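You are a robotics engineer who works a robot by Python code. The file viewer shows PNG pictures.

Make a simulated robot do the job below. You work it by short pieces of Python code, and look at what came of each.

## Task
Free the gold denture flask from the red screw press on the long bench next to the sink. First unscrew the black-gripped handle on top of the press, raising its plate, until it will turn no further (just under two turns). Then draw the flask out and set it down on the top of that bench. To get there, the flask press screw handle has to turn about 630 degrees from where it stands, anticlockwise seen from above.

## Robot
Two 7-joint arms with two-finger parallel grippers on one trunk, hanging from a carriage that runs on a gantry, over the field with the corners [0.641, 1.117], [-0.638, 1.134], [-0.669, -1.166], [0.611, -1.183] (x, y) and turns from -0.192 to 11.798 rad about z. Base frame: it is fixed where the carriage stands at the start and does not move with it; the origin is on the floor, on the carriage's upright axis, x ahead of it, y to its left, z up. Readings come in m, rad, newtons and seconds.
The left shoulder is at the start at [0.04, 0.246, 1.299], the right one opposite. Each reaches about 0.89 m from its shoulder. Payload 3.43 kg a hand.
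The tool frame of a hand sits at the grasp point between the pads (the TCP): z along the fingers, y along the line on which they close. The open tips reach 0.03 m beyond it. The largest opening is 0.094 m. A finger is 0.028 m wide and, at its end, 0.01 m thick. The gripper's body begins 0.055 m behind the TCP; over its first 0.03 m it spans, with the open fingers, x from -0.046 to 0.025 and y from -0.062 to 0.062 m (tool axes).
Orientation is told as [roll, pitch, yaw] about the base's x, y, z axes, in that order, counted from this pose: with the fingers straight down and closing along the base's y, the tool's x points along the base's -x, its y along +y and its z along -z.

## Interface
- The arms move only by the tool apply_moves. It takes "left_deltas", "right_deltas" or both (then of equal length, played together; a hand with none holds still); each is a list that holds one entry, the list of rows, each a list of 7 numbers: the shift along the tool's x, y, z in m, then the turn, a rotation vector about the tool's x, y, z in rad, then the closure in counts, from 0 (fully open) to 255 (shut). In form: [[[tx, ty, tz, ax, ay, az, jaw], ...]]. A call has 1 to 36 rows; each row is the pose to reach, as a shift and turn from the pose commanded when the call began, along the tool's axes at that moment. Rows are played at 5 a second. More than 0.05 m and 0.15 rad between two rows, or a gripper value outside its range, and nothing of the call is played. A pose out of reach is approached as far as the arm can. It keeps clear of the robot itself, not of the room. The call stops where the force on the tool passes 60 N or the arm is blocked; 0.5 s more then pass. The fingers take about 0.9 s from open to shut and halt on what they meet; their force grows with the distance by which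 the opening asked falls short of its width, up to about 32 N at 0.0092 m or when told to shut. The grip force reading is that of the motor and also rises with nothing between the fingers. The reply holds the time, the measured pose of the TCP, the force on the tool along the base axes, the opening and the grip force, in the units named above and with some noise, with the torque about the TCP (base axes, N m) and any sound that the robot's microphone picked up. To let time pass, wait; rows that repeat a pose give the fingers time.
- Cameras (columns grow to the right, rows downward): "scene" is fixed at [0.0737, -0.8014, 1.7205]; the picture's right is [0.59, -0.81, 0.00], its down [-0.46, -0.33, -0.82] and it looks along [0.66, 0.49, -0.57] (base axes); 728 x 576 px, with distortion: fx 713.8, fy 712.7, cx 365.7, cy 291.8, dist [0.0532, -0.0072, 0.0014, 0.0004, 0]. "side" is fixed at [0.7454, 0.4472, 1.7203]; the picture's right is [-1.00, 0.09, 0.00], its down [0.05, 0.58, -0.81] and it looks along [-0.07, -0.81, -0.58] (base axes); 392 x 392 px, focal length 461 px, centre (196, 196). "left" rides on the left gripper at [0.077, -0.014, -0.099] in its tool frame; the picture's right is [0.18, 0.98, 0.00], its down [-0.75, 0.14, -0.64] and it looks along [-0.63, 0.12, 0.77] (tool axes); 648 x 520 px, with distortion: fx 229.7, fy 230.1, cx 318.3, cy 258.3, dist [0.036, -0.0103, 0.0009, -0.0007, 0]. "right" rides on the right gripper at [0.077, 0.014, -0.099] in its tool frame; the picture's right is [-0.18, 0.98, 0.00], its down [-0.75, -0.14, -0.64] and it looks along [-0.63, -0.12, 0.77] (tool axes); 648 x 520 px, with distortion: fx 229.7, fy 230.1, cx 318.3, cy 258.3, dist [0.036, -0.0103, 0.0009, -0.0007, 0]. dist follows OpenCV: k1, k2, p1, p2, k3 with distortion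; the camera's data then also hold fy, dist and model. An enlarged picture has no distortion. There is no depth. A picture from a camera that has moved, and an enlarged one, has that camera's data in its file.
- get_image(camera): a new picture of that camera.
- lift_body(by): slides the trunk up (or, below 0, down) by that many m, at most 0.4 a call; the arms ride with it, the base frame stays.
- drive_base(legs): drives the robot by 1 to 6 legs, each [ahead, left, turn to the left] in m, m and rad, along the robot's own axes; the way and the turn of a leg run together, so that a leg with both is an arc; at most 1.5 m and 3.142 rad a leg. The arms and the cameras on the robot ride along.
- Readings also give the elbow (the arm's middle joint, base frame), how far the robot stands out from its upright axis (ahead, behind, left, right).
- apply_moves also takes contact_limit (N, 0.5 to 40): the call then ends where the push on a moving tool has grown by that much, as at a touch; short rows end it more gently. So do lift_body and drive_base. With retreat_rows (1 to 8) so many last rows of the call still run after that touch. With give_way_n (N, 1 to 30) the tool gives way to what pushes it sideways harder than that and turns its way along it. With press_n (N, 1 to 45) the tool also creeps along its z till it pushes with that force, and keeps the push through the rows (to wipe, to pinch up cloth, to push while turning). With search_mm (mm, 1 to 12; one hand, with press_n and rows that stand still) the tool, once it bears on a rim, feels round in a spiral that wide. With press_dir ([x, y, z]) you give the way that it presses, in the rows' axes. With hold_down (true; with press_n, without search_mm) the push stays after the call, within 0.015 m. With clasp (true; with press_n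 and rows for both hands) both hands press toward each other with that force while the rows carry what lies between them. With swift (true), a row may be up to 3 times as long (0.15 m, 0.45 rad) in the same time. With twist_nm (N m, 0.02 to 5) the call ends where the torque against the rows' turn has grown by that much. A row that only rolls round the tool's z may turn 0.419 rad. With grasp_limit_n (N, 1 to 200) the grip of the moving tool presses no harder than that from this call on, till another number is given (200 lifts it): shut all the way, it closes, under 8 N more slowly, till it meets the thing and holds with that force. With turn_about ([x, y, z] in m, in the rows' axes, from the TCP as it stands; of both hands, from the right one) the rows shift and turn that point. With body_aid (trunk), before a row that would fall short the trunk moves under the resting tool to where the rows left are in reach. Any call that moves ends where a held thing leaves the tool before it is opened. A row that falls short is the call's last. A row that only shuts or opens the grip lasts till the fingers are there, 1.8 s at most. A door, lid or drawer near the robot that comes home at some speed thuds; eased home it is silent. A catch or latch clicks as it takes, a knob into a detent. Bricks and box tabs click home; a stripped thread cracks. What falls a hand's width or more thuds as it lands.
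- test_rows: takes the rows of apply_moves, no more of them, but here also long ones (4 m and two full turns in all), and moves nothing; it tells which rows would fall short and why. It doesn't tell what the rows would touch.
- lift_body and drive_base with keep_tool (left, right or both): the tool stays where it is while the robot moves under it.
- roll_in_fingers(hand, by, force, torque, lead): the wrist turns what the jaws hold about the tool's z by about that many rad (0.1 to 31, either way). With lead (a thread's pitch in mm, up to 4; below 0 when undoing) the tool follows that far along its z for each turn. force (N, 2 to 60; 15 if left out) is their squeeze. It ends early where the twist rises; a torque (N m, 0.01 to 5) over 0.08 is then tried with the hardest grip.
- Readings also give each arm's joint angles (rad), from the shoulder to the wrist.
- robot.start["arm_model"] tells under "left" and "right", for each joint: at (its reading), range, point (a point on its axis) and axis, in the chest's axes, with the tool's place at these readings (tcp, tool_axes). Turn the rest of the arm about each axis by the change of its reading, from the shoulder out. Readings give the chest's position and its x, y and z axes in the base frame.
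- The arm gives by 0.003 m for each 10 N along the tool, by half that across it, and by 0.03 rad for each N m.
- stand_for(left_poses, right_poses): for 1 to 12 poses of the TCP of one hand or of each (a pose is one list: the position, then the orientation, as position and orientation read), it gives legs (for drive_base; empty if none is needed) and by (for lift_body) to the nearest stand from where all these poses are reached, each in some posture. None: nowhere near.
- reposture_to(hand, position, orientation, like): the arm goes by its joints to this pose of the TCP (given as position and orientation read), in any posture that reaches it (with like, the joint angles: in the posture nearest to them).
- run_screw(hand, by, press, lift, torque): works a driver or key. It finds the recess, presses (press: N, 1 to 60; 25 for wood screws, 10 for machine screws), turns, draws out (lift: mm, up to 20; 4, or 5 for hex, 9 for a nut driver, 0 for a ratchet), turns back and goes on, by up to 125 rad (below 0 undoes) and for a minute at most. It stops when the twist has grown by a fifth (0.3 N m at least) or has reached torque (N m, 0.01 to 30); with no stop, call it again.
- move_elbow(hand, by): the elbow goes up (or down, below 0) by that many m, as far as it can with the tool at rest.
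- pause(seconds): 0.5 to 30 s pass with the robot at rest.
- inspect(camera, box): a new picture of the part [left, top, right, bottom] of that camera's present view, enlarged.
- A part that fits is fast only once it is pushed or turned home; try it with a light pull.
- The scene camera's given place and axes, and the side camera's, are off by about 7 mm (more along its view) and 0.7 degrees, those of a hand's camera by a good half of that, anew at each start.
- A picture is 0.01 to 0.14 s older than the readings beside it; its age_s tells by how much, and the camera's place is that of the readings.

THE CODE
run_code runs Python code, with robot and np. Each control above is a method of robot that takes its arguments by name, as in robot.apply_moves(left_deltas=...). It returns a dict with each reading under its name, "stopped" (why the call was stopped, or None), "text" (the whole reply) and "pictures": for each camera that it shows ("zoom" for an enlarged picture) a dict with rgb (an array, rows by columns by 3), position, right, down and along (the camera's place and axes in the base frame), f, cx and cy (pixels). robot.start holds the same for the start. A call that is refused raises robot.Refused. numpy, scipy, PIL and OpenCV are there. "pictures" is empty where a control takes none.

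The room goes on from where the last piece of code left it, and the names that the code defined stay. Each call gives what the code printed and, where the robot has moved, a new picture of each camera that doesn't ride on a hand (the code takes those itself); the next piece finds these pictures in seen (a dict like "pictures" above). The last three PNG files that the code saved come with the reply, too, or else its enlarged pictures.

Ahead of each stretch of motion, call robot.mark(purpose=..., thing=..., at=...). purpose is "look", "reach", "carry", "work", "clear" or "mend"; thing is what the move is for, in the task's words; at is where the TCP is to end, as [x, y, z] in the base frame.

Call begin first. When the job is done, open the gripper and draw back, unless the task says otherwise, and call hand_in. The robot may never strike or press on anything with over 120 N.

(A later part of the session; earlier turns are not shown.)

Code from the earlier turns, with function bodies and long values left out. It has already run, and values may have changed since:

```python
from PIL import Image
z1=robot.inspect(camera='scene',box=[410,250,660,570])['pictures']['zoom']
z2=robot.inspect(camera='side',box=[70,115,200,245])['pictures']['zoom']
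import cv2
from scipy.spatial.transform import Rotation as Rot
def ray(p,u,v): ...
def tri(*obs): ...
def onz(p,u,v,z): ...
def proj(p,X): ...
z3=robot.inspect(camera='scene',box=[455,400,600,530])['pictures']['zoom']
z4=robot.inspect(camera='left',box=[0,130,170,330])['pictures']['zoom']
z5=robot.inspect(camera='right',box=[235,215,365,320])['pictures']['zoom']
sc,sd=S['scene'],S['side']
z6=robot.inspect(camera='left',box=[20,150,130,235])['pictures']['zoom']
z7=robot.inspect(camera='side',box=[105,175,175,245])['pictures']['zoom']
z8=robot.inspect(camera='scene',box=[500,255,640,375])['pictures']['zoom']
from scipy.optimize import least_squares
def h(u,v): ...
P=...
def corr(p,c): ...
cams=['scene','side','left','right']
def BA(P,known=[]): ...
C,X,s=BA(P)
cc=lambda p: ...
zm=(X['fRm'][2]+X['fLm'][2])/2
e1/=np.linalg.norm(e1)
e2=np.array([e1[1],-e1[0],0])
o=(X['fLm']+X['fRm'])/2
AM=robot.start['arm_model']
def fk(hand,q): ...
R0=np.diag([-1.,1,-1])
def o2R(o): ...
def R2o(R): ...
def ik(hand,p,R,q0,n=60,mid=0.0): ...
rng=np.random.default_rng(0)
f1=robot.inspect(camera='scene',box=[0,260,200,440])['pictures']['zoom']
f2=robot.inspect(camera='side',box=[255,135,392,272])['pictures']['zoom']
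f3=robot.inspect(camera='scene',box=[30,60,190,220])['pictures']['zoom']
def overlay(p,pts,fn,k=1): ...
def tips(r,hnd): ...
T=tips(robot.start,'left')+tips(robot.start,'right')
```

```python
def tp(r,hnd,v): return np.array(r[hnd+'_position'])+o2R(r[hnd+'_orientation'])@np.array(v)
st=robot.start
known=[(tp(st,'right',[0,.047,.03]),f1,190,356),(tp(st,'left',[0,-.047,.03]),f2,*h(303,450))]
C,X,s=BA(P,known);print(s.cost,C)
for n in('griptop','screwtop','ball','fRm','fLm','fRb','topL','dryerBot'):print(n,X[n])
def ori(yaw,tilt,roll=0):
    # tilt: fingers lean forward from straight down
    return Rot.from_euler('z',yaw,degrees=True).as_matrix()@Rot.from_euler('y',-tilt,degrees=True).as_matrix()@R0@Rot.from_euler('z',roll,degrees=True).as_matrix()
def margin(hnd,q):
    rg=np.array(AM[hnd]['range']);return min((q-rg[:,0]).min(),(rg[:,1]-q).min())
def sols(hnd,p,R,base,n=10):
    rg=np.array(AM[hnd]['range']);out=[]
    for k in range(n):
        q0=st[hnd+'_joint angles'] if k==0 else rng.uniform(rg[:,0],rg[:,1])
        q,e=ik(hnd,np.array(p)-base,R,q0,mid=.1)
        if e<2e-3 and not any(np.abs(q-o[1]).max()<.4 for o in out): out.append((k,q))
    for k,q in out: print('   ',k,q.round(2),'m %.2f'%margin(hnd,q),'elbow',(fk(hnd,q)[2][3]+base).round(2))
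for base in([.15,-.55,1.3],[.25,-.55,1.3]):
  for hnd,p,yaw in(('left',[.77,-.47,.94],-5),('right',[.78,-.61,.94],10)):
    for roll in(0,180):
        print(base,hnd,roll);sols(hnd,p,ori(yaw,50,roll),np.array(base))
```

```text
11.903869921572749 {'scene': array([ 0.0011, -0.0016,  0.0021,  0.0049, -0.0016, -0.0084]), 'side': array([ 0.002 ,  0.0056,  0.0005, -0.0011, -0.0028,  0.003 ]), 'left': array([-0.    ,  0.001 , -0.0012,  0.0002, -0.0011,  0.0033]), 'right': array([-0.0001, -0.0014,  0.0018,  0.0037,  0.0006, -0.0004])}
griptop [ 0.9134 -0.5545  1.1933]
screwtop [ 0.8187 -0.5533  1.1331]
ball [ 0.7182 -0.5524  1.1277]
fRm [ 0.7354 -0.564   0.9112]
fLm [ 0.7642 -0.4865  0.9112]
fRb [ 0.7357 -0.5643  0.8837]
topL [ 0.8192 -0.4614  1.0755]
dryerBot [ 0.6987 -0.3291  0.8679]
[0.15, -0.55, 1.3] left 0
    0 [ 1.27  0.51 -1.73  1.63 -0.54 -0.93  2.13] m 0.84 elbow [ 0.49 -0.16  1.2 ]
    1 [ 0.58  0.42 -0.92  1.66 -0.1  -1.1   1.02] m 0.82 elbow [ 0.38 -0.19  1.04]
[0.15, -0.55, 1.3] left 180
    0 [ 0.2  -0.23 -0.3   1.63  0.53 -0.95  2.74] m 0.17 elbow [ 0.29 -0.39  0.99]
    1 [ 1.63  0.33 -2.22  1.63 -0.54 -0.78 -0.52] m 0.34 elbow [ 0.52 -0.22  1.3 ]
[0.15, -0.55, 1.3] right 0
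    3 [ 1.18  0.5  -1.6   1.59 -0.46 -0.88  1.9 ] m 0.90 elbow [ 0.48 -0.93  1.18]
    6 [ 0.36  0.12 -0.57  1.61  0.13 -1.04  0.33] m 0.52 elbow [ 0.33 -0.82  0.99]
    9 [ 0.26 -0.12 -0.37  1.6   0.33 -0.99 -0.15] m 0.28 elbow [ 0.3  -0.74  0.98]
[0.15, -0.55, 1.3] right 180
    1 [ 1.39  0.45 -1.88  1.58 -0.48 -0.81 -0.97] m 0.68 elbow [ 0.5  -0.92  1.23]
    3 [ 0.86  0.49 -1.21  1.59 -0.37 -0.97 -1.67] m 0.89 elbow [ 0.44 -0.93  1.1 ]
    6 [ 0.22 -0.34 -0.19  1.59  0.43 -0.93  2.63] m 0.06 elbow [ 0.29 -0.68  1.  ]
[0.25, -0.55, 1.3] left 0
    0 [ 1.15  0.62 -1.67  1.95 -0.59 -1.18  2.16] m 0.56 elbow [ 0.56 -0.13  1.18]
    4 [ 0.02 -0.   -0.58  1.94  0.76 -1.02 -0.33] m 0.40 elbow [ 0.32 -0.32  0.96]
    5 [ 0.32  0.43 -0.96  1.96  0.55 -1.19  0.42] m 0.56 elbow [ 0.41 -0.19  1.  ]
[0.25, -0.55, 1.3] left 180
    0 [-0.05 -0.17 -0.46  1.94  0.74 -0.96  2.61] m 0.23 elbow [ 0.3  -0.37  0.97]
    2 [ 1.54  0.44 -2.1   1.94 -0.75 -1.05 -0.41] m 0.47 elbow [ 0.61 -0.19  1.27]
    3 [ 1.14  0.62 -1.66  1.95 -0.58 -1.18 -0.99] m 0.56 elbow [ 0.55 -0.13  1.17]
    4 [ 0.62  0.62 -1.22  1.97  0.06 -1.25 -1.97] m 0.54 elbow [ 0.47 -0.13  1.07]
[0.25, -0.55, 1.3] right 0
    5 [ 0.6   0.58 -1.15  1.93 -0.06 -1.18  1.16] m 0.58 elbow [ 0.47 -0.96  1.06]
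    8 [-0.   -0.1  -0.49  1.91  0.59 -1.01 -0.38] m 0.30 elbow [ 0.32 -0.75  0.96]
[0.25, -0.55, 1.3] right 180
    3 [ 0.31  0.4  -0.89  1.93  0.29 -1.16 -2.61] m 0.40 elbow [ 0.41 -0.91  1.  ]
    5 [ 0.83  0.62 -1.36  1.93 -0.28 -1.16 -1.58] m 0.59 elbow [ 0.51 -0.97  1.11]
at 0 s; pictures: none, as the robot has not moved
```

```python
cen=np.array([.8185,-.5533]);rad=.095
def circ(th,z): return np.array([cen[0]+rad*np.cos(th),cen[1]+rad*np.sin(th),z])
for base in([.2,-.56,1.3],[.25,-.56,1.3],[.2,-.62,1.3]):
  for yaw,tilt in((0,30),(-30,30),(-45,30),(-45,40),(-70,30),(-45,15)):
    base=np.array(base);q=np.array(st['left_joint angles']);Q=[];E=[];el=[];j5=[]
    for th in np.radians(np.arange(0,361,30)):
        q,e=ik('left',circ(th,1.175)-base,ori(yaw,tilt),q,n=30,mid=.1);Q.append(q);E.append(e)
        pts=fk('left',q)[2]+base;el.append(pts[3]);j5.append(pts[4])
    Q=np.array(Q)
    print(base,yaw,tilt,'err %.4f m %.2f'%(max(E),min(margin('left',q) for q in Q)),Q.min(0).round(1),Q.max(0).round(1),'elb',np.max(el,0).round(2),'j5',np.max(j5,0).round(2))
```

```text
[ 0.2  -0.56  1.3 ] 0 30 err 0.0443 m 0.02 [ 1.8 -0.2 -1.9  0.6 -1.4 -0.2  2.3] [ 2.   0.4 -1.6  1.8 -1.2  0.1  3. ] elb [ 0.57 -0.21  1.43] j5 [ 0.79 -0.45  1.42]
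[ 0.2  -0.56  1.3 ] -30 30 err 0.0000 m 0.27 [ 1.8 -0.  -1.9  0.8 -1.2 -0.1  1.9] [ 2.   0.6 -1.7  1.9 -1.   0.3  2.5] elb [ 0.57 -0.15  1.42] j5 [ 0.79 -0.39  1.41]
[ 0.2  -0.56  1.3 ] -45 30 err 0.0000 m 0.34 [ 1.8  0.  -2.   0.8 -1.1  0.   1.6] [ 1.9  0.6 -1.7  1.9 -0.9  0.4  2.2] elb [ 0.57 -0.14  1.4 ] j5 [ 0.8  -0.37  1.41]
[ 0.2  -0.56  1.3 ] -45 40 err 0.0000 m 0.40 [ 1.7  0.2 -1.9  1.1 -1.1 -0.2  1.6] [ 1.9  0.7 -1.5  2.  -0.8  0.2  2.2] elb [ 0.58 -0.11  1.39] j5 [ 0.79 -0.34  1.39]
[ 0.2  -0.56  1.3 ] -70 30 err 0.0000 m 0.31 [ 1.8 -0.1 -2.2  0.6 -1.1  0.2  1.3] [ 1.9  0.6 -1.7  1.7 -0.8  0.8  1.7] elb [ 0.57 -0.14  1.4 ] j5 [ 0.83 -0.35  1.4 ]
[ 0.2  -0.56  1.3 ] -45 15 err 0.0065 m 0.01 [ 1.9 -0.3 -2.6  0.4 -1.2  0.3  1.7] [ 2.1  0.4 -1.8  1.7 -0.8  1.1  2.2] elb [ 0.56 -0.2   1.45] j5 [ 0.81 -0.43  1.43]
[ 0.25 -0.56  1.3 ] 0 30 err 0.0768 m 0.02 [ 1.9 -0.1 -1.9  1.  -1.4 -0.1  2.6] [ 2.   0.5 -1.7  1.9 -1.2 -0.   3. ] elb [ 0.62 -0.18  1.44] j5 [ 0.79 -0.45  1.42]
[ 0.25 -0.56  1.3 ] -30 30 err 0.0000 m 0.26 [ 1.8  0.1 -1.9  1.2 -1.2 -0.1  2.1] [ 2.   0.6 -1.7  2.1 -1.   0.1  2.7] elb [ 0.62 -0.14  1.43] j5 [ 0.8  -0.39  1.41]
[ 0.25 -0.56  1.3 ] -45 30 err 0.0000 m 0.33 [ 1.8  0.1 -1.9  1.2 -1.1 -0.   1.8] [ 2.   0.7 -1.7  2.  -0.9  0.3  2.4] elb [ 0.62 -0.12  1.42] j5 [ 0.81 -0.37  1.41]
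[ 0.25 -0.56  1.3 ] -45 40 err 0.0000 m 0.36 [ 1.7  0.3 -1.9  1.3 -1.1 -0.3  1.8] [ 1.9  0.8 -1.5  2.1 -0.8  0.1  2.3] elb [ 0.62 -0.09  1.4 ] j5 [ 0.79 -0.33  1.39]
[ 0.25 -0.56  1.3 ] -70 30 err 0.0000 m 0.40 [ 1.9  0.1 -2.   1.  -1.1  0.2  1.3] [ 1.9  0.7 -1.6  1.9 -0.8  0.6  1.9] elb [ 0.62 -0.11  1.41] j5 [ 0.84 -0.35  1.4 ]
[ 0.25 -0.56  1.3 ] -45 15 err 0.0000 m 0.25 [ 2.  -0.1 -2.1  0.8 -1.2  0.3  1.7] [ 2.1  0.5 -1.8  1.9 -1.1  0.6  2.4] elb [ 0.61 -0.18  1.46] j5 [ 0.83 -0.42  1.43]
[ 0.2  -0.62  1.3 ] 0 30 err 0.0208 m 0.02 [ 1.8 -0.  -1.9  0.9 -1.4 -0.1  2.4] [ 2.1  0.6 -1.7  1.9 -1.2  0.1  3. ] elb [ 0.57 -0.21  1.44] j5 [ 0.79 -0.45  1.41]
[ 0.2  -0.62  1.3 ] -30 30 err 0.0000 m 0.28 [ 1.8  0.2 -1.9  1.  -1.2 -0.1  1.9] [ 2.   0.7 -1.7  1.9 -1.   0.3  2.5] elb [ 0.57 -0.17  1.41] j5 [ 0.79 -0.39  1.41]
[ 0.2  -0.62  1.3 ] -45 30 err 0.0000 m 0.34 [ 1.8  0.2 -2.   0.9 -1.1  0.   1.6] [ 1.9  0.8 -1.7  1.9 -0.9  0.4  2.2] elb [ 0.57 -0.16  1.41] j5 [ 0.8  -0.37  1.41]
[ 0.2  -0.62  1.3 ] -45 40 err 0.0000 m 0.41 [ 1.7  0.3 -1.9  1.2 -1.1 -0.2  1.6] [ 1.9  0.9 -1.5  2.  -0.7  0.3  2.1] elb [ 0.57 -0.13  1.39] j5 [ 0.79 -0.34  1.38]
[ 0.2  -0.62  1.3 ] -70 30 err 0.0000 m 0.37 [ 1.9  0.1 -2.1  0.7 -1.1  0.3  1.1] [ 1.9  0.8 -1.7  1.8 -0.8  0.8  1.7] elb [ 0.57 -0.17  1.4 ] j5 [ 0.83 -0.36  1.41]
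[ 0.2  -0.62  1.3 ] -45 15 err 0.0000 m 0.17 [ 1.9 -0.2 -2.4  0.6 -1.2  0.3  1.6] [ 2.1  0.6 -1.9  1.7 -1.   0.9  2.2] elb [ 0.56 -0.22  1.45] j5 [ 0.82 -0.43  1.43]
at 0 s; pictures: none, as the robot has not moved
```

```python
def show(r):
    print('stopped',r['stopped'],'t',r['clock'])
    for hnd in('left','right'):
        print(hnd,np.array(r[hnd+'_position']),np.array(r[hnd+'_orientation']),'F',r[hnd+'_force'],'M',r[hnd+'_moment'],'w',r[hnd+'_width'],r[hnd+'_finger_force'],'\n   q',r[hnd+'_joint angles'],'elb',r[hnd+'_elbow'])
    print(r['robot x, y, heading'],r['chest position'])
robot.mark(purpose='reach',thing='black-gripped handle of the press',at=[.735,-.575,1.331])
r=robot.drive_base(legs=[[.2,-.56,0]]);print(r['text'])
```

```text
clock: 3.5
left_position: [0.7371, -0.5806, 1.3303]
left_orientation: [-0.001, 0.001, 0.005]
left_force: [0.2, 0.2, -0.6]
left_moment: [0.01, 0.03, -0.01]
left_width: 0.0939
left_finger_force: 0.0
left_joint angles: [2.423, -0.295, -2.382, 0.888, -1.459, 1.269, 2.445]
left_elbow: [0.4679, -0.4385, 1.5234]
right_position: [0.5033, -0.9223, 1.3458]
right_orientation: [0.0, 0.001, 0.008]
right_force: [0.2, -0.1, 1.2]
right_moment: [0.0, -0.01, 0.0]
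right_width: 0.094
right_finger_force: 0.1
right_joint angles: [0.227, 2.475, 0.328, 2.149, -1.415, 1.042, 2.288]
right_elbow: [0.2142, -1.0173, 1.5711]
trunk travel left (down, up): [-0.692, 0.089]
robot x, y, heading: [0.2026, -0.5699, 0.013]
stands out: [0.589, 0.094, 0.318, 0.529]
chest position: [0.2017, -0.5678, 1.2994]
chest axes: [[1.0, 0.0062, -0.0001], [-0.0062, 1.0, 0.0001], [0.0001, -0.0001, 1.0]]
at 3 s; pictures: scene, side
```

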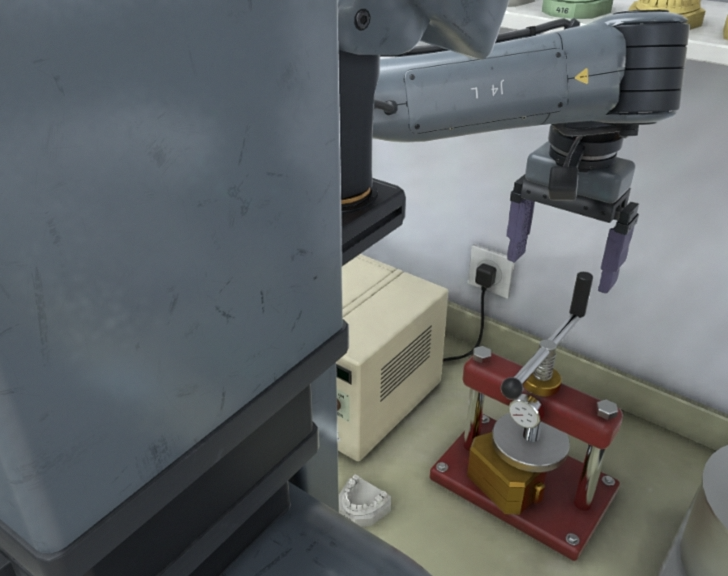

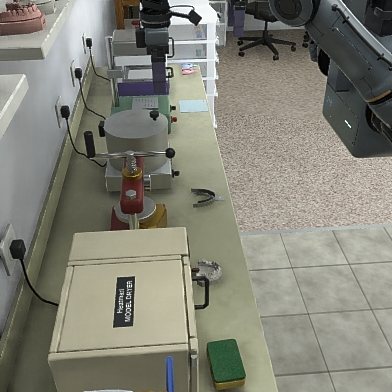

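```python
rA=r
g=robot.get_image(camera='left')['pictures']['left'];g['cam']='left'
Image.fromarray(g['rgb']).resize((1296,1040),Image.LANCZOS).save('g.png')
f4=robot.inspect(camera='scene',box=[495,190,650,330])['pictures']['zoom'];f4['cam']='scene'
f5=robot.inspect(camera='side',box=[120,20,205,105])['pictures']['zoom'];f5['cam']='side'
overlay(f4,tips(rA,'left'),'f4.png');overlay(f5,tips(rA,'left'),'f5.png',2)
```

```text
at 3 s; pictures: g.png, f4.png, f5.png
```

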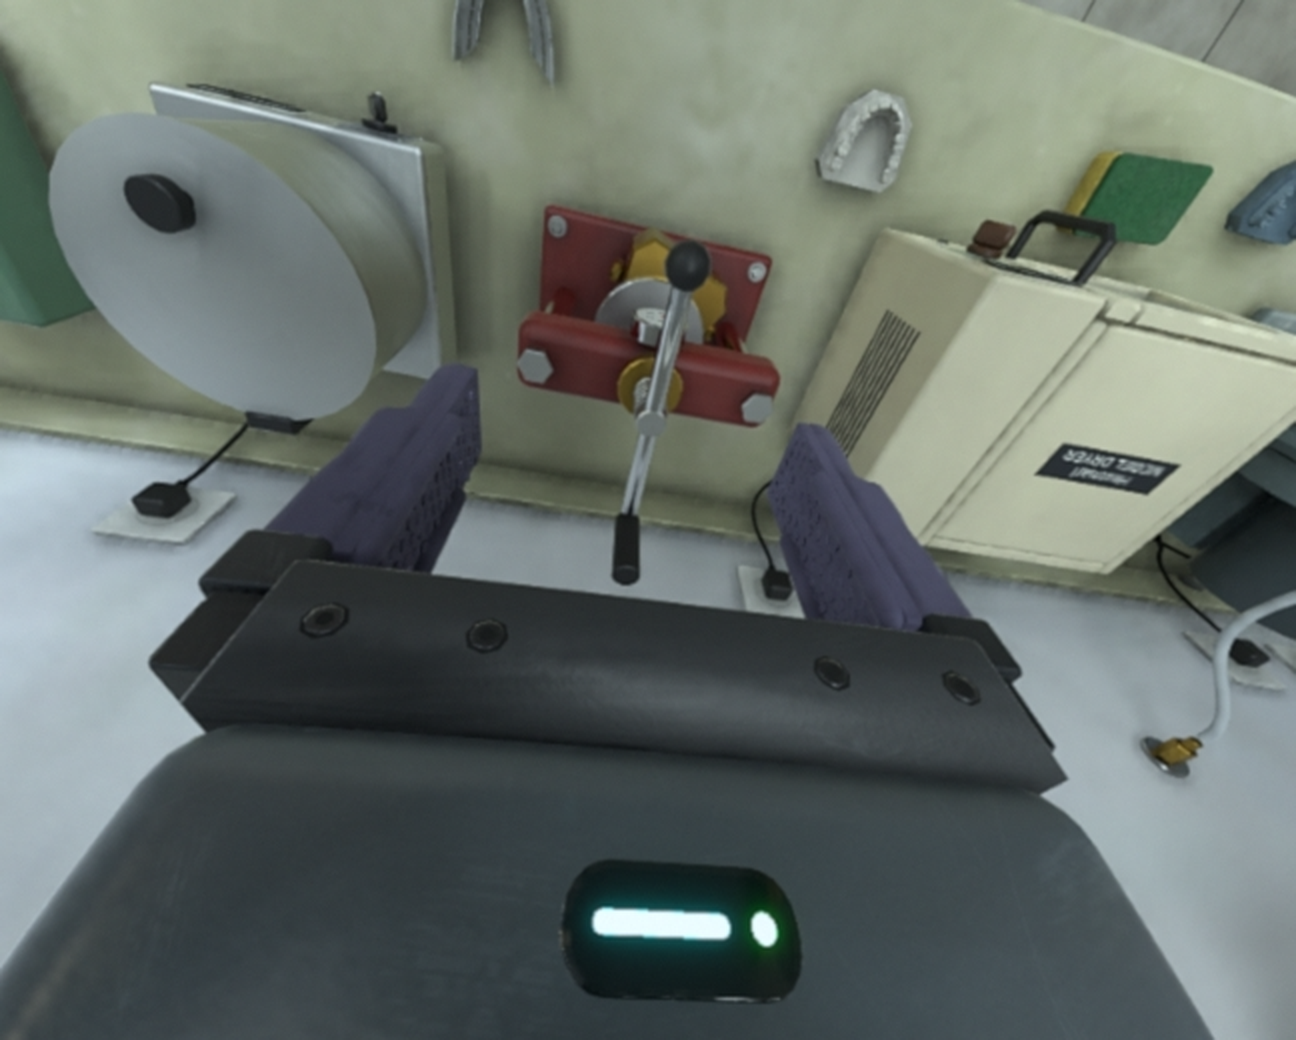

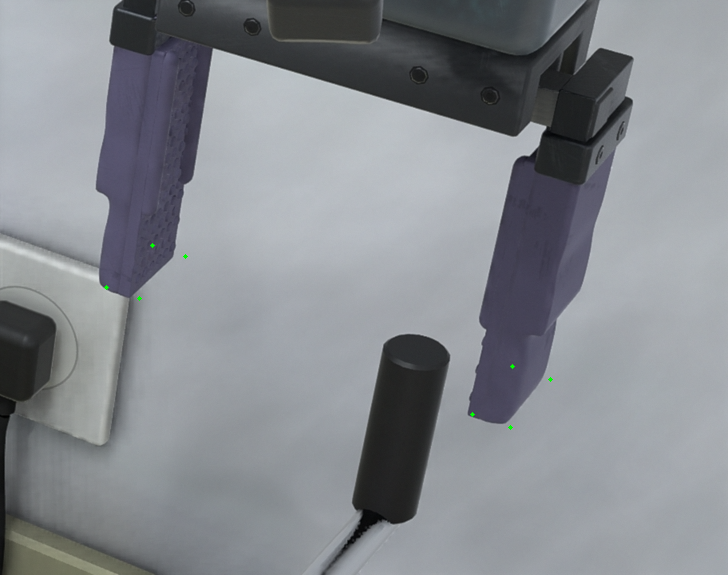

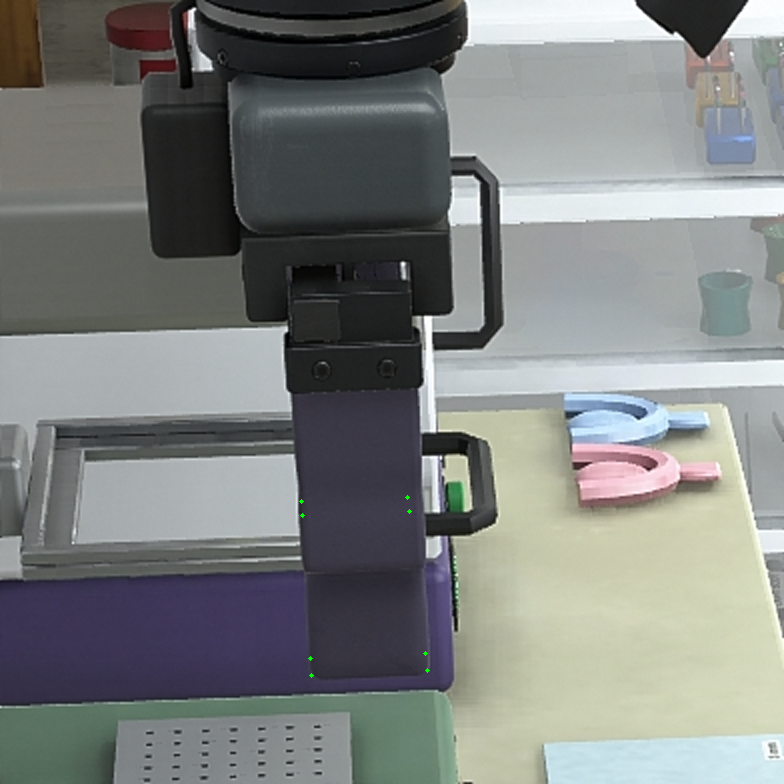

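```python
g1=robot.inspect(camera='left',box=[250,95,400,220])['pictures']['zoom'];g1['cam']='left'
g2=robot.inspect(camera='left',box=[260,195,385,300])['pictures']['zoom'];g2['cam']='left'
L=[X[n] for n in('griptop','screwtop','ball','topL','boltFL','boltFR','topR1','topR2','topL1','topL2')]
overlay(g1,L,'g1.png',2);overlay(g2,L,'g2.png',2)
```

```text
at 3 s; pictures: g1.png, g2.png
```

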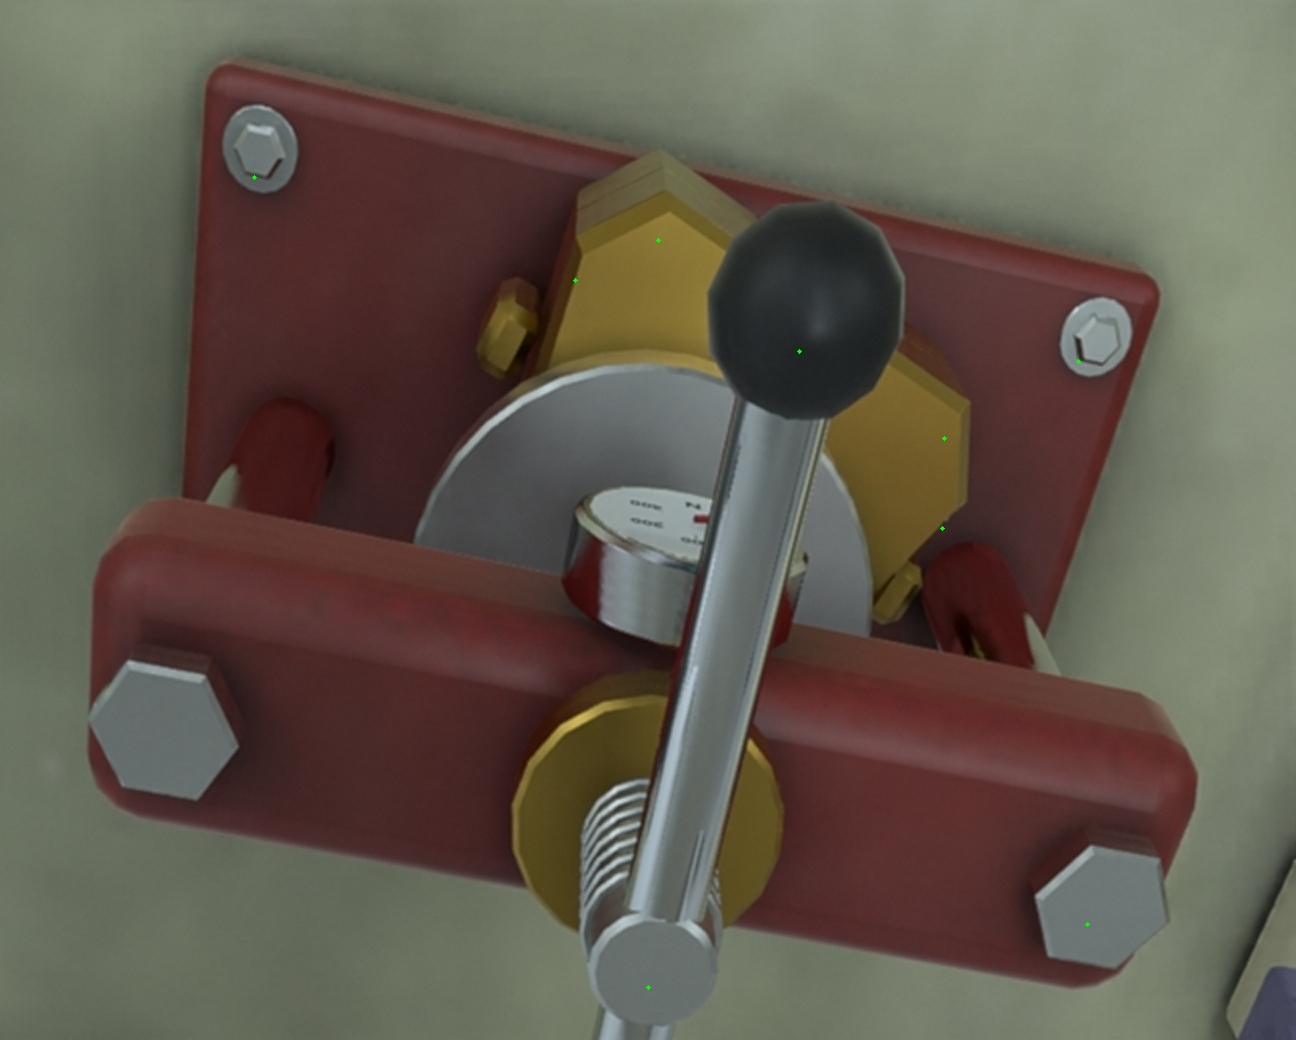

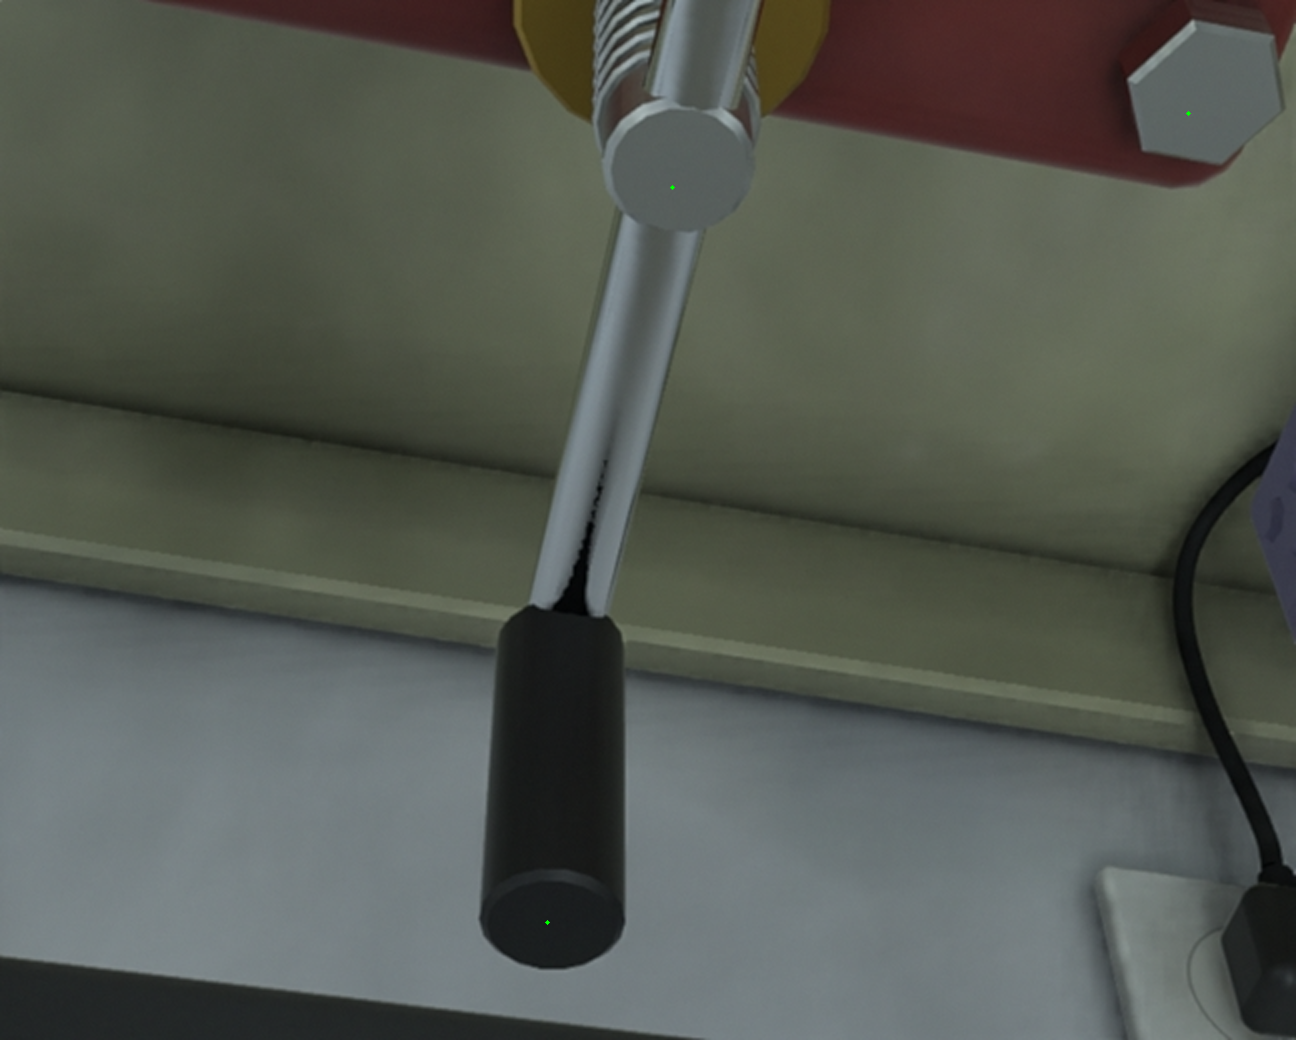

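```python
P['griptop'].append((g2,*h(553,924)));P['screwtop'].append((g2,*h(679,168)));P['ball'].append((g1,*h(806,311)))
P['topL'].append((g1,*h(1103,907)));P['boltFL'].append((g1,*h(1097,340)));P['boltFR'].append((g1,*h(259,151)))
P['topR1'].append((g1,*h(668,211)));P['topR2'].append((g1,*h(583,252)));P['topL1'].append((g1,*h(961,414)));P['topL2'].append((g1,*h(957,507)))
P['topR']=[(g1,*h(163,731)),(z1,495,283)]
known+= [(tp(rA,'left',[.014,.052,.03]),f4,116,292),(tp(rA,'left',[.014,-.052,.03]),f4,487,421),(tp(rA,'left',[0,.057,.03]),f5,*h(370,678))]
C,X,s=BA(P,known);print(s.cost,len(s.fun),C)
for n in X:print(n,X[n])
print((X['topL']+X['topR'])/2, np.linalg.norm((X['griptop']-X['screwtop'])[:2]))
print('grip dia',144/2/g2['f']*((X['griptop']-g2['position'])@g2['along']))
```

```text
17.46417783493434 166 {'scene': array([ 0.0013,  0.0002,  0.0008,  0.0074, -0.0007, -0.0065]), 'side': array([ 0.0007,  0.0074,  0.    ,  0.0019, -0.0013,  0.0029]), 'left': array([ 0.001 ,  0.0021,  0.005 , -0.0002, -0.0114,  0.0064]), 'right': array([-0.0004, -0.0012,  0.001 ,  0.0026, -0.0005,  0.0011])}
boltFL [ 0.7546 -0.4488  0.888 ]
boltFR [ 0.7518 -0.6587  0.8888]
topL [ 0.8189 -0.4629  1.0762]
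gauge [ 0.7721 -0.5546  1.0423]
fRb [ 0.7347 -0.5653  0.8859]
fRm [ 0.7345 -0.565   0.9131]
fRt [ 0.7345 -0.565   0.942 ]
fLb [ 0.7634 -0.4878  0.8867]
fLm [ 0.7635 -0.4876  0.9132]
fLt [ 0.7635 -0.4876  0.9418]
topR1 [ 0.7374 -0.564   0.9483]
topR2 [ 0.7483 -0.5806  0.9487]
topL1 [ 0.7648 -0.49    0.9485]
topL2 [ 0.7842 -0.4849  0.9486]
griptop [ 0.9132 -0.5561  1.1943]
ball [ 0.7175 -0.5537  1.1288]
screwtop [ 0.8182 -0.5548  1.1342]
dryerBot [ 0.699  -0.3302  0.8698]
plug [ 1.0669 -0.3368  1.0308]
topR [ 0.8168 -0.6466  1.0752]
[ 0.8178 -0.5547  1.0757] 0.0950460659893622
grip dia 0.021848900323827067
at 3 s; pictures: none, as the robot has not moved
```

```python
from scipy.spatial.transform import Slerp
cen=np.array([.818,-.5547]);rad=.095;th0=np.radians(-.8)
cmd={}
def sync(r,hands=('left','right')):
    for hnd in hands: cmd[hnd]=(np.array(r[hnd+'_position']),o2R(r[hnd+'_orientation']))
sync(r)
def rows(hnd,W):
    p0,Rc=cmd[hnd]
    return [[[*map(float,Rc.T@(p-p0)),*map(float,Rot.from_matrix(Rc.T@R).as_rotvec()),float(j)] for p,R,j in W]]
def go(left=None,right=None,test=False,**kw):
    a={hnd+'_deltas':rows(hnd,W) for hnd,W in(('left',left),('right',right)) if W is not None}
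    if test: return robot.test_rows(**a)
    r=robot.apply_moves(**a,**kw)
    for hnd,W in(('left',left),('right',right)):
        if W is not None:
            if r['stopped']: sync(r,(hnd,))
            else: cmd[hnd]=(np.array(W[-1][0]),W[-1][1])
    return r
jaw=lambda w:255*(1-w/.094)
def bez(Pts,s):
    Pts=[np.array(p,float) for p in Pts]
    while len(Pts)>1: Pts=[(1-s)*a+s*b for a,b in zip(Pts[:-1],Pts[1:])]
    return Pts[0]
sm=lambda s:(lambda t:t*t*(3-2*t))(min(max(s,0),1))
def slerp(A,B,s): return Slerp([0,1],Rot.from_matrix([A,B]))(min(max(s,0),1)).as_matrix()
Rg=ori(-45,30);pg=circ(th0,1.18)
p0,Rs=cmd['left'];N=16
W=[(bez([p0,[.78,-.55,1.265],pg-.07*Rg[:,2],pg],sm(i/N)),slerp(Rs,Rg,sm(i/N/.7)),jaw(.094-.034*sm(i/N/.7))) for i in range(1,N+1)]
base=np.array(r['chest position']);q=np.array(r['left_joint angles'])
for p,R,j in W:
    q,e=ik('left',p-base,R,q,n=30,mid=.02);pts=fk('left',q)[2]+base;print(p.round(3),'j5',pts[4].round(2),'j6',pts[5].round(2),'shelf %.3f'%min(np.hypot(.89-a[0],1.495-a[2]) for a in pts[4:6]))
print(go(left=W+[(circ(th0+np.radians(a),1.185),Rg,100) for a in range(20,361,20)],test=True)['text'])
```

```text
[ 0.739 -0.58   1.328] j5 [ 0.68 -0.62  1.55] j6 [ 0.74 -0.58  1.52] shelf 0.155
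[ 0.743 -0.577  1.322] j5 [ 0.67 -0.61  1.55] j6 [ 0.74 -0.57  1.51] shelf 0.156
[ 0.751 -0.572  1.313] j5 [ 0.67 -0.59  1.54] j6 [ 0.73 -0.56  1.5 ] shelf 0.156
[ 0.761 -0.567  1.302] j5 [ 0.68 -0.57  1.54] j6 [ 0.74 -0.55  1.49] shelf 0.154
[ 0.776 -0.562  1.291] j5 [ 0.68 -0.55  1.53] j6 [ 0.74 -0.54  1.48] shelf 0.152
[ 0.793 -0.556  1.278] j5 [ 0.69 -0.53  1.51] j6 [ 0.75 -0.52  1.46] shelf 0.147
[ 0.812 -0.551  1.266] j5 [ 0.7  -0.51  1.5 ] j6 [ 0.76 -0.51  1.44] shelf 0.141
[ 0.832 -0.548  1.253] j5 [ 0.72 -0.49  1.48] j6 [ 0.77 -0.5   1.43] shelf 0.136
[ 0.851 -0.545  1.241] j5 [ 0.73 -0.48  1.47] j6 [ 0.79 -0.49  1.41] shelf 0.133
[ 0.869 -0.545  1.229] j5 [ 0.75 -0.47  1.45] j6 [ 0.8  -0.48  1.4 ] shelf 0.132
[ 0.884 -0.545  1.217] j5 [ 0.76 -0.47  1.44] j6 [ 0.82 -0.48  1.38] shelf 0.135
[ 0.896 -0.547  1.206] j5 [ 0.78 -0.47  1.43] j6 [ 0.83 -0.48  1.37] shelf 0.131
[ 0.904 -0.55   1.196] j5 [ 0.79 -0.47  1.42] j6 [ 0.84 -0.48  1.36] shelf 0.129
[ 0.909 -0.553  1.188] j5 [ 0.79 -0.48  1.41] j6 [ 0.84 -0.49  1.35] shelf 0.129
[ 0.912 -0.555  1.182] j5 [ 0.8  -0.48  1.41] j6 [ 0.84 -0.49  1.35] shelf 0.130
[ 0.913 -0.556  1.18 ] j5 [ 0.8  -0.48  1.4 ] j6 [ 0.85 -0.49  1.34] shelf 0.130
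every row is in reach
at 3 s; pictures: scene, side
```

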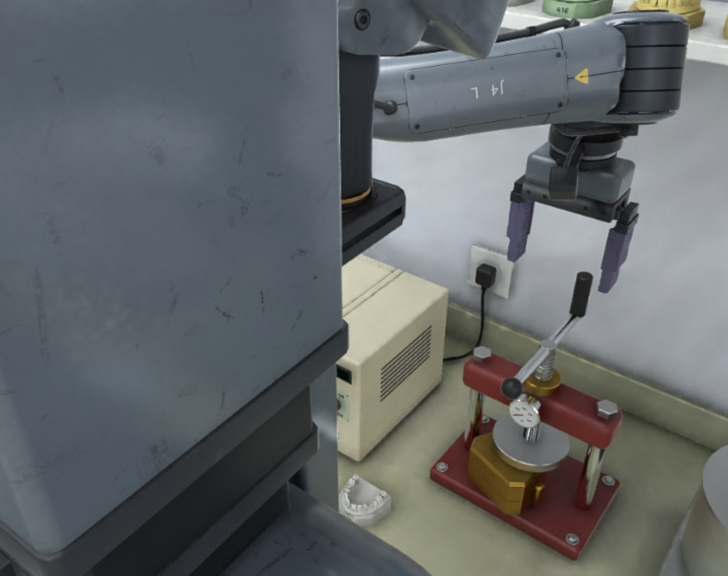

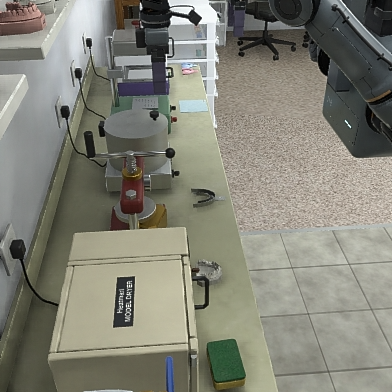

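```python
W=[(bez([p0,[.80,-.52,1.27],pg-.085*Rg[:,2],pg],sm(i/N)),slerp(Rs,Rg,sm(i/N/.7)),jaw(.094-.028*sm(i/N/.7))) for i in range(1,N+1)]
robot.mark(purpose='reach',thing='black-gripped handle of the press',at=list(map(float,pg)))
r=go(left=W);show(r)
g=robot.get_image(camera='left')['pictures']['left'];g['cam']='left'
overlay(g,[X['griptop'],X['screwtop'],np.array(r['left_position']),circ(th0,1.128)],'g.png',2)
f=robot.inspect(camera='scene',box=[480,220,660,400])['pictures']['zoom'];f['cam']='scene';overlay(f,[np.array(r['left_position'])],'f.png')
```

```text
stopped None t 7.0
left [ 0.9119 -0.5553  1.1806] [ 0.004 -0.523 -0.786] F [0.3, -0.6, 0.1] M [0.0, 0.01, -0.01] w 0.0658 0.1 
   q [2.028, 0.084, -2.22, 1.023, -0.674, 0.545, 2.037] elb [0.5527, -0.3158, 1.4342]
right [ 0.5034 -0.9228  1.3459] [0.    0.001 0.008] F [0.7, 0.4, -0.3] M [-0.03, -0.02, 0.01] w 0.094 0.0 
   q [0.227, 2.473, 0.328, 2.15, -1.415, 1.04, 2.29] elb [0.2124, -1.0156, 1.573]
[0.2027, -0.5703, 0.013] [0.2018, -0.5683, 1.2998]
at 7 s; pictures: scene, side, g.png, f.png
```

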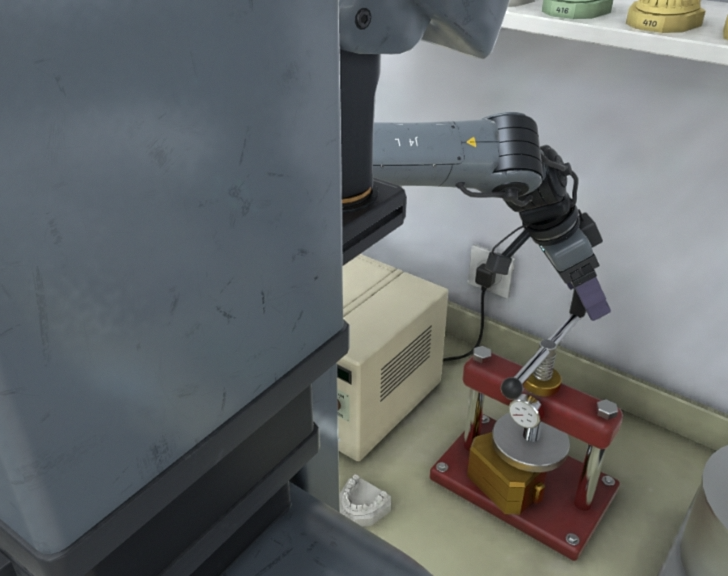

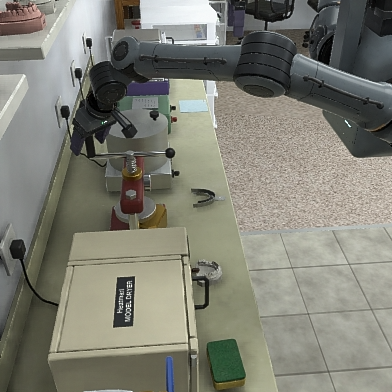

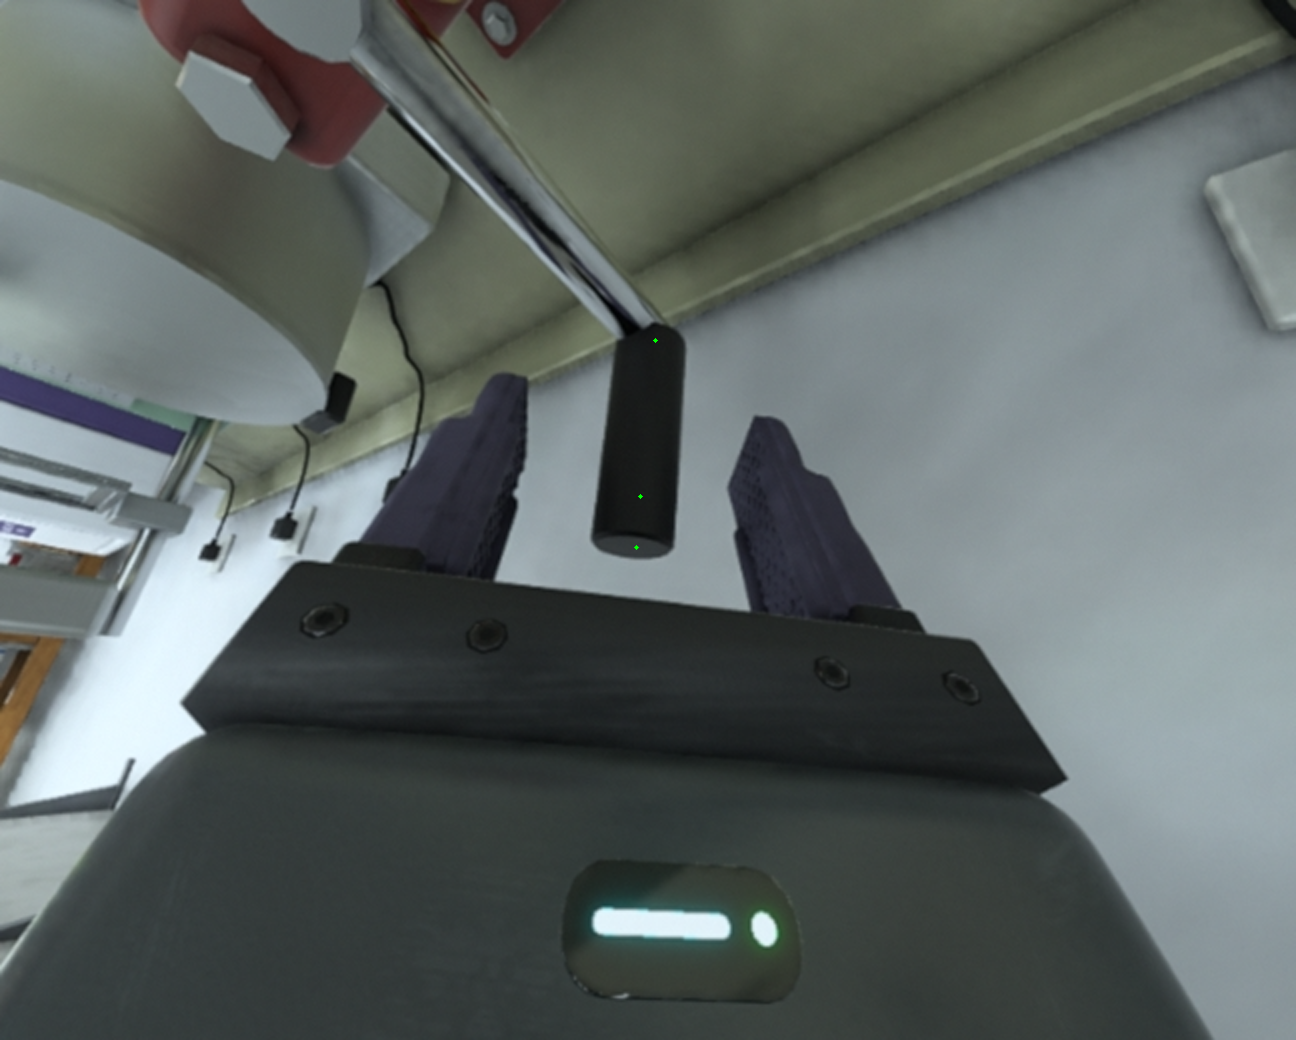

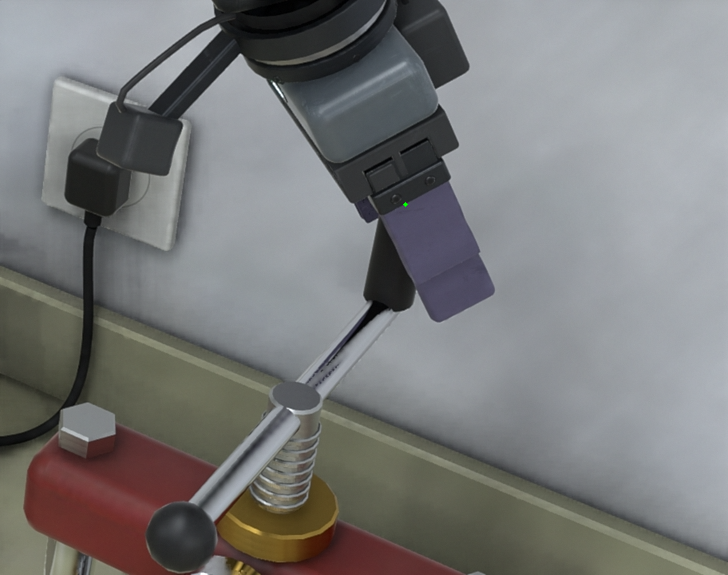

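```python
pitch=.005
def cr(a,dz=0): return circ(th0+np.radians(a),1.18+pitch*a/360+dz)
robot.mark(purpose='work',thing='black-gripped handle of the press',at=list(map(float,cr(30))))
r=go(left=[(pg,Rg,255)],grasp_limit_n=12);show(r)
r=go(left=[(cr(a),Rg,255) for a in(2,5,10,15,20,25,30)]);show(r);print(r['text'][-300:])
def look(a):
    g=robot.get_image(camera='left')['pictures']['left'];g['cam']='left'
    p=np.array(r['left_position'])
    overlay(g,[p+[0,0,.0143],p,p-[0,0,.052],np.r_[cen,1.1342+pitch*a/360]],'g.png',2);return g
g30=look(30)
```

```text
stopped None t 11.4
left [ 0.9123 -0.5549  1.1811] [ 0.007 -0.524 -0.782] F [2.7, 1.0, -0.2] M [0.0, 0.01, -0.01] w 0.0256 8.9 
   q [2.028, 0.084, -2.218, 1.021, -0.675, 0.545, 2.037] elb [0.5527, -0.3158, 1.4342]
right [ 0.5036 -0.9228  1.3459] [0.    0.001 0.008] F [0.3, -0.6, -0.6] M [-0.01, 0.0, 0.03] w 0.094 0.1 
   q [0.227, 2.473, 0.328, 2.15, -1.415, 1.04, 2.29] elb [0.2124, -1.0156, 1.573]
[0.2027, -0.5703, 0.013] [0.202, -0.5682, 1.2998]
stopped None t 13.3
left [ 0.9014 -0.5068  1.182 ] [ 0.005 -0.524 -0.782] F [3.6, 0.3, 1.8] M [0.13, 0.06, 0.09] w 0.0224 9.8 
   q [2.065, 0.222, -2.206, 1.162, -0.689, 0.504, 1.991] elb [0.5446, -0.2693, 1.4412]
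right [ 0.5038 -0.9228  1.346 ] [ 0.    -0.001  0.008] F [0.0, 0.2, -0.3] M [-0.03, 0.0, 0.0] w 0.094 0.0 
   q [0.227, 2.473, 0.328, 2.15, -1.415, 1.04, 2.29] elb [0.214, -1.0135, 1.5731]
[0.2027, -0.5703, 0.013] [0.2022, -0.5683, 1.2999]
ow a turn about the tool's z of: [5.236, -1.571]
trunk travel left (down, up): [-0.692, 0.089]
robot x, y, heading: [0.2027, -0.5703, 0.013]
stands out: [0.734, 0.094, 0.381, 0.53]
chest position: [0.2022, -0.5683, 1.2999]
chest axes: [[1.0, 0.0062, 0.0005], [-0.0062, 1.0, 0.0], [-0.0005, 0.0, 1.0]]
at 13 s; pictures: scene, side, g.png
```

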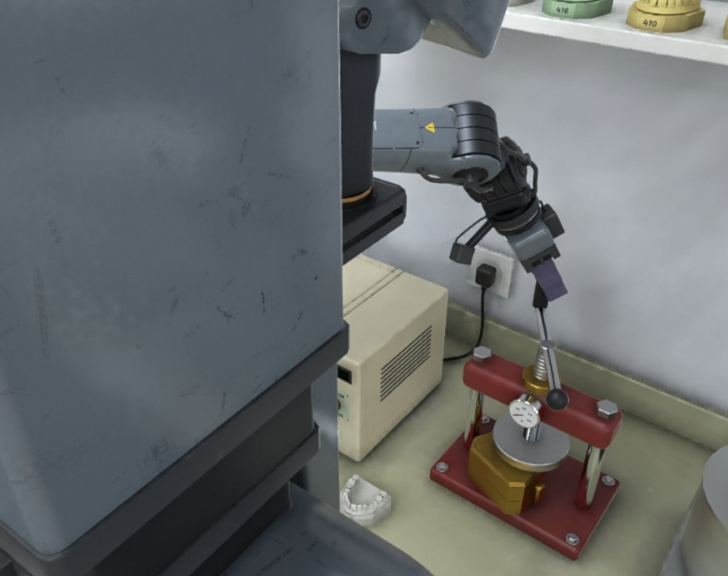

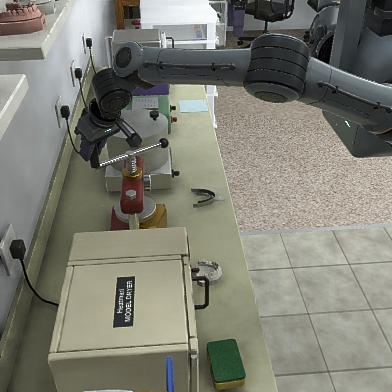

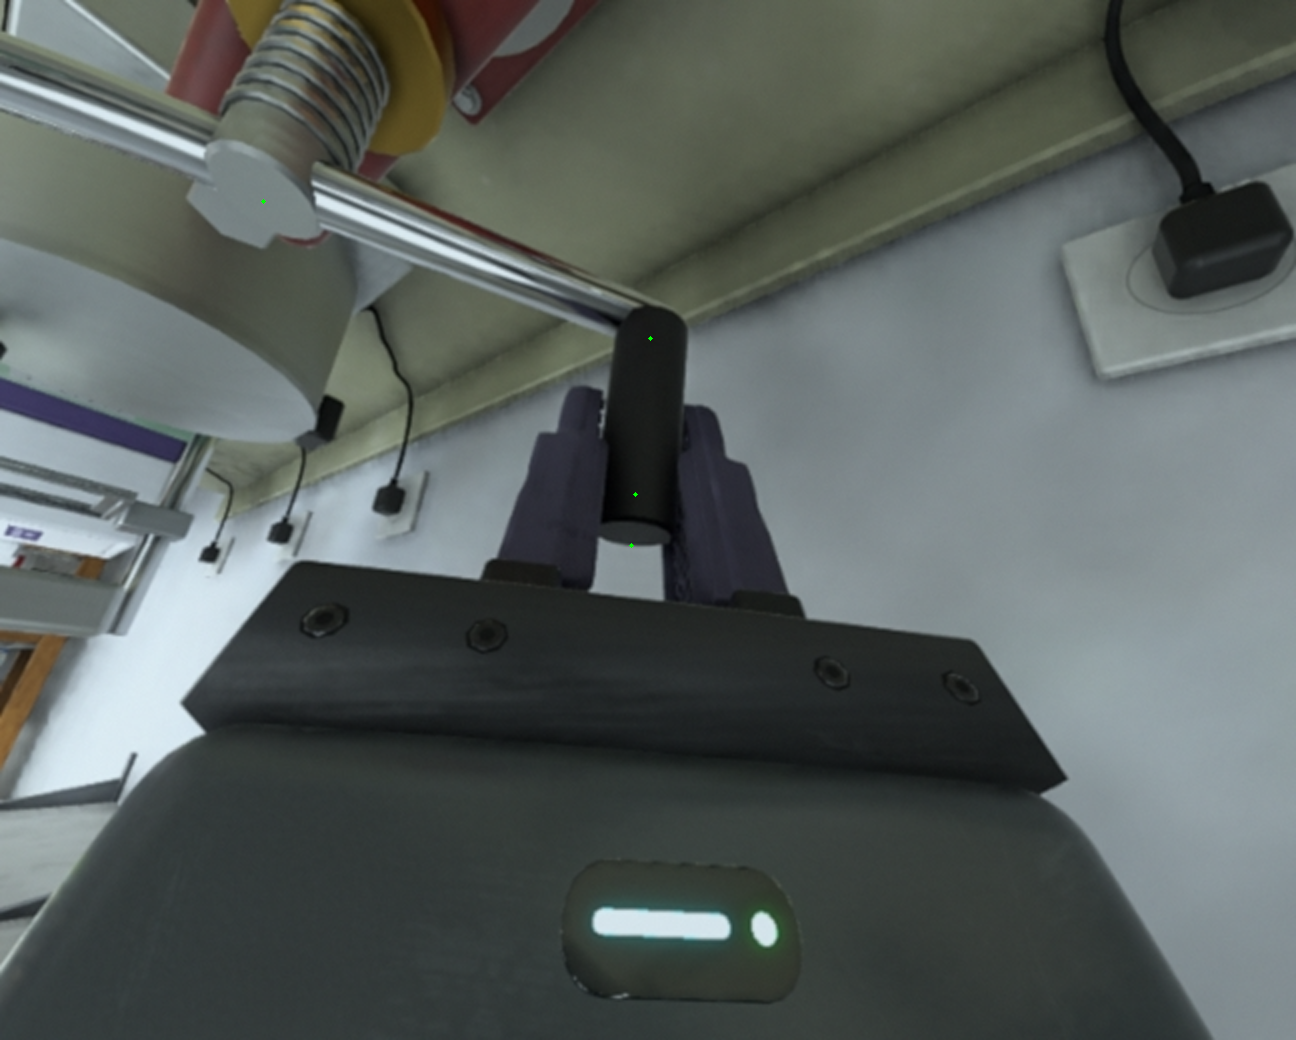

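```python
def sweep(a,b,step=10):
    n=int(np.ceil((b-a)/step))+1
    w=np.ones(n);w[0]=w[-1]=.5
    return a+(b-a)*np.cumsum(w)/w.sum()
robot.mark(purpose='work',thing='black-gripped handle of the press',at=list(map(float,cr(150))))
r=go(left=[(cr(a),Rg,255) for a in sweep(30,150,9)]);show(r)
g150=look(150)
```

```text
stopped None t 17.0
left [ 0.7391 -0.505   1.1867] [ 0.003 -0.529 -0.781] F [6.0, -0.9, 3.9] M [-0.03, 0.12, 0.03] w 0.0219 10.1 
   q [2.267, 0.513, -2.126, 1.906, -0.747, 0.195, 2.262] elb [0.4851, -0.1793, 1.4833]
right [ 0.5024 -0.9215  1.3469] [ 0.    -0.001  0.008] F [0.4, 1.0, 0.5] M [0.02, 0.0, -0.03] w 0.094 0.1 
   q [0.227, 2.477, 0.328, 2.147, -1.417, 1.044, 2.286] elb [0.2141, -1.0169, 1.5688]
[0.2027, -0.5703, 0.013] [0.2029, -0.5696, 1.2985]
at 17 s; pictures: scene, side, g.png
```

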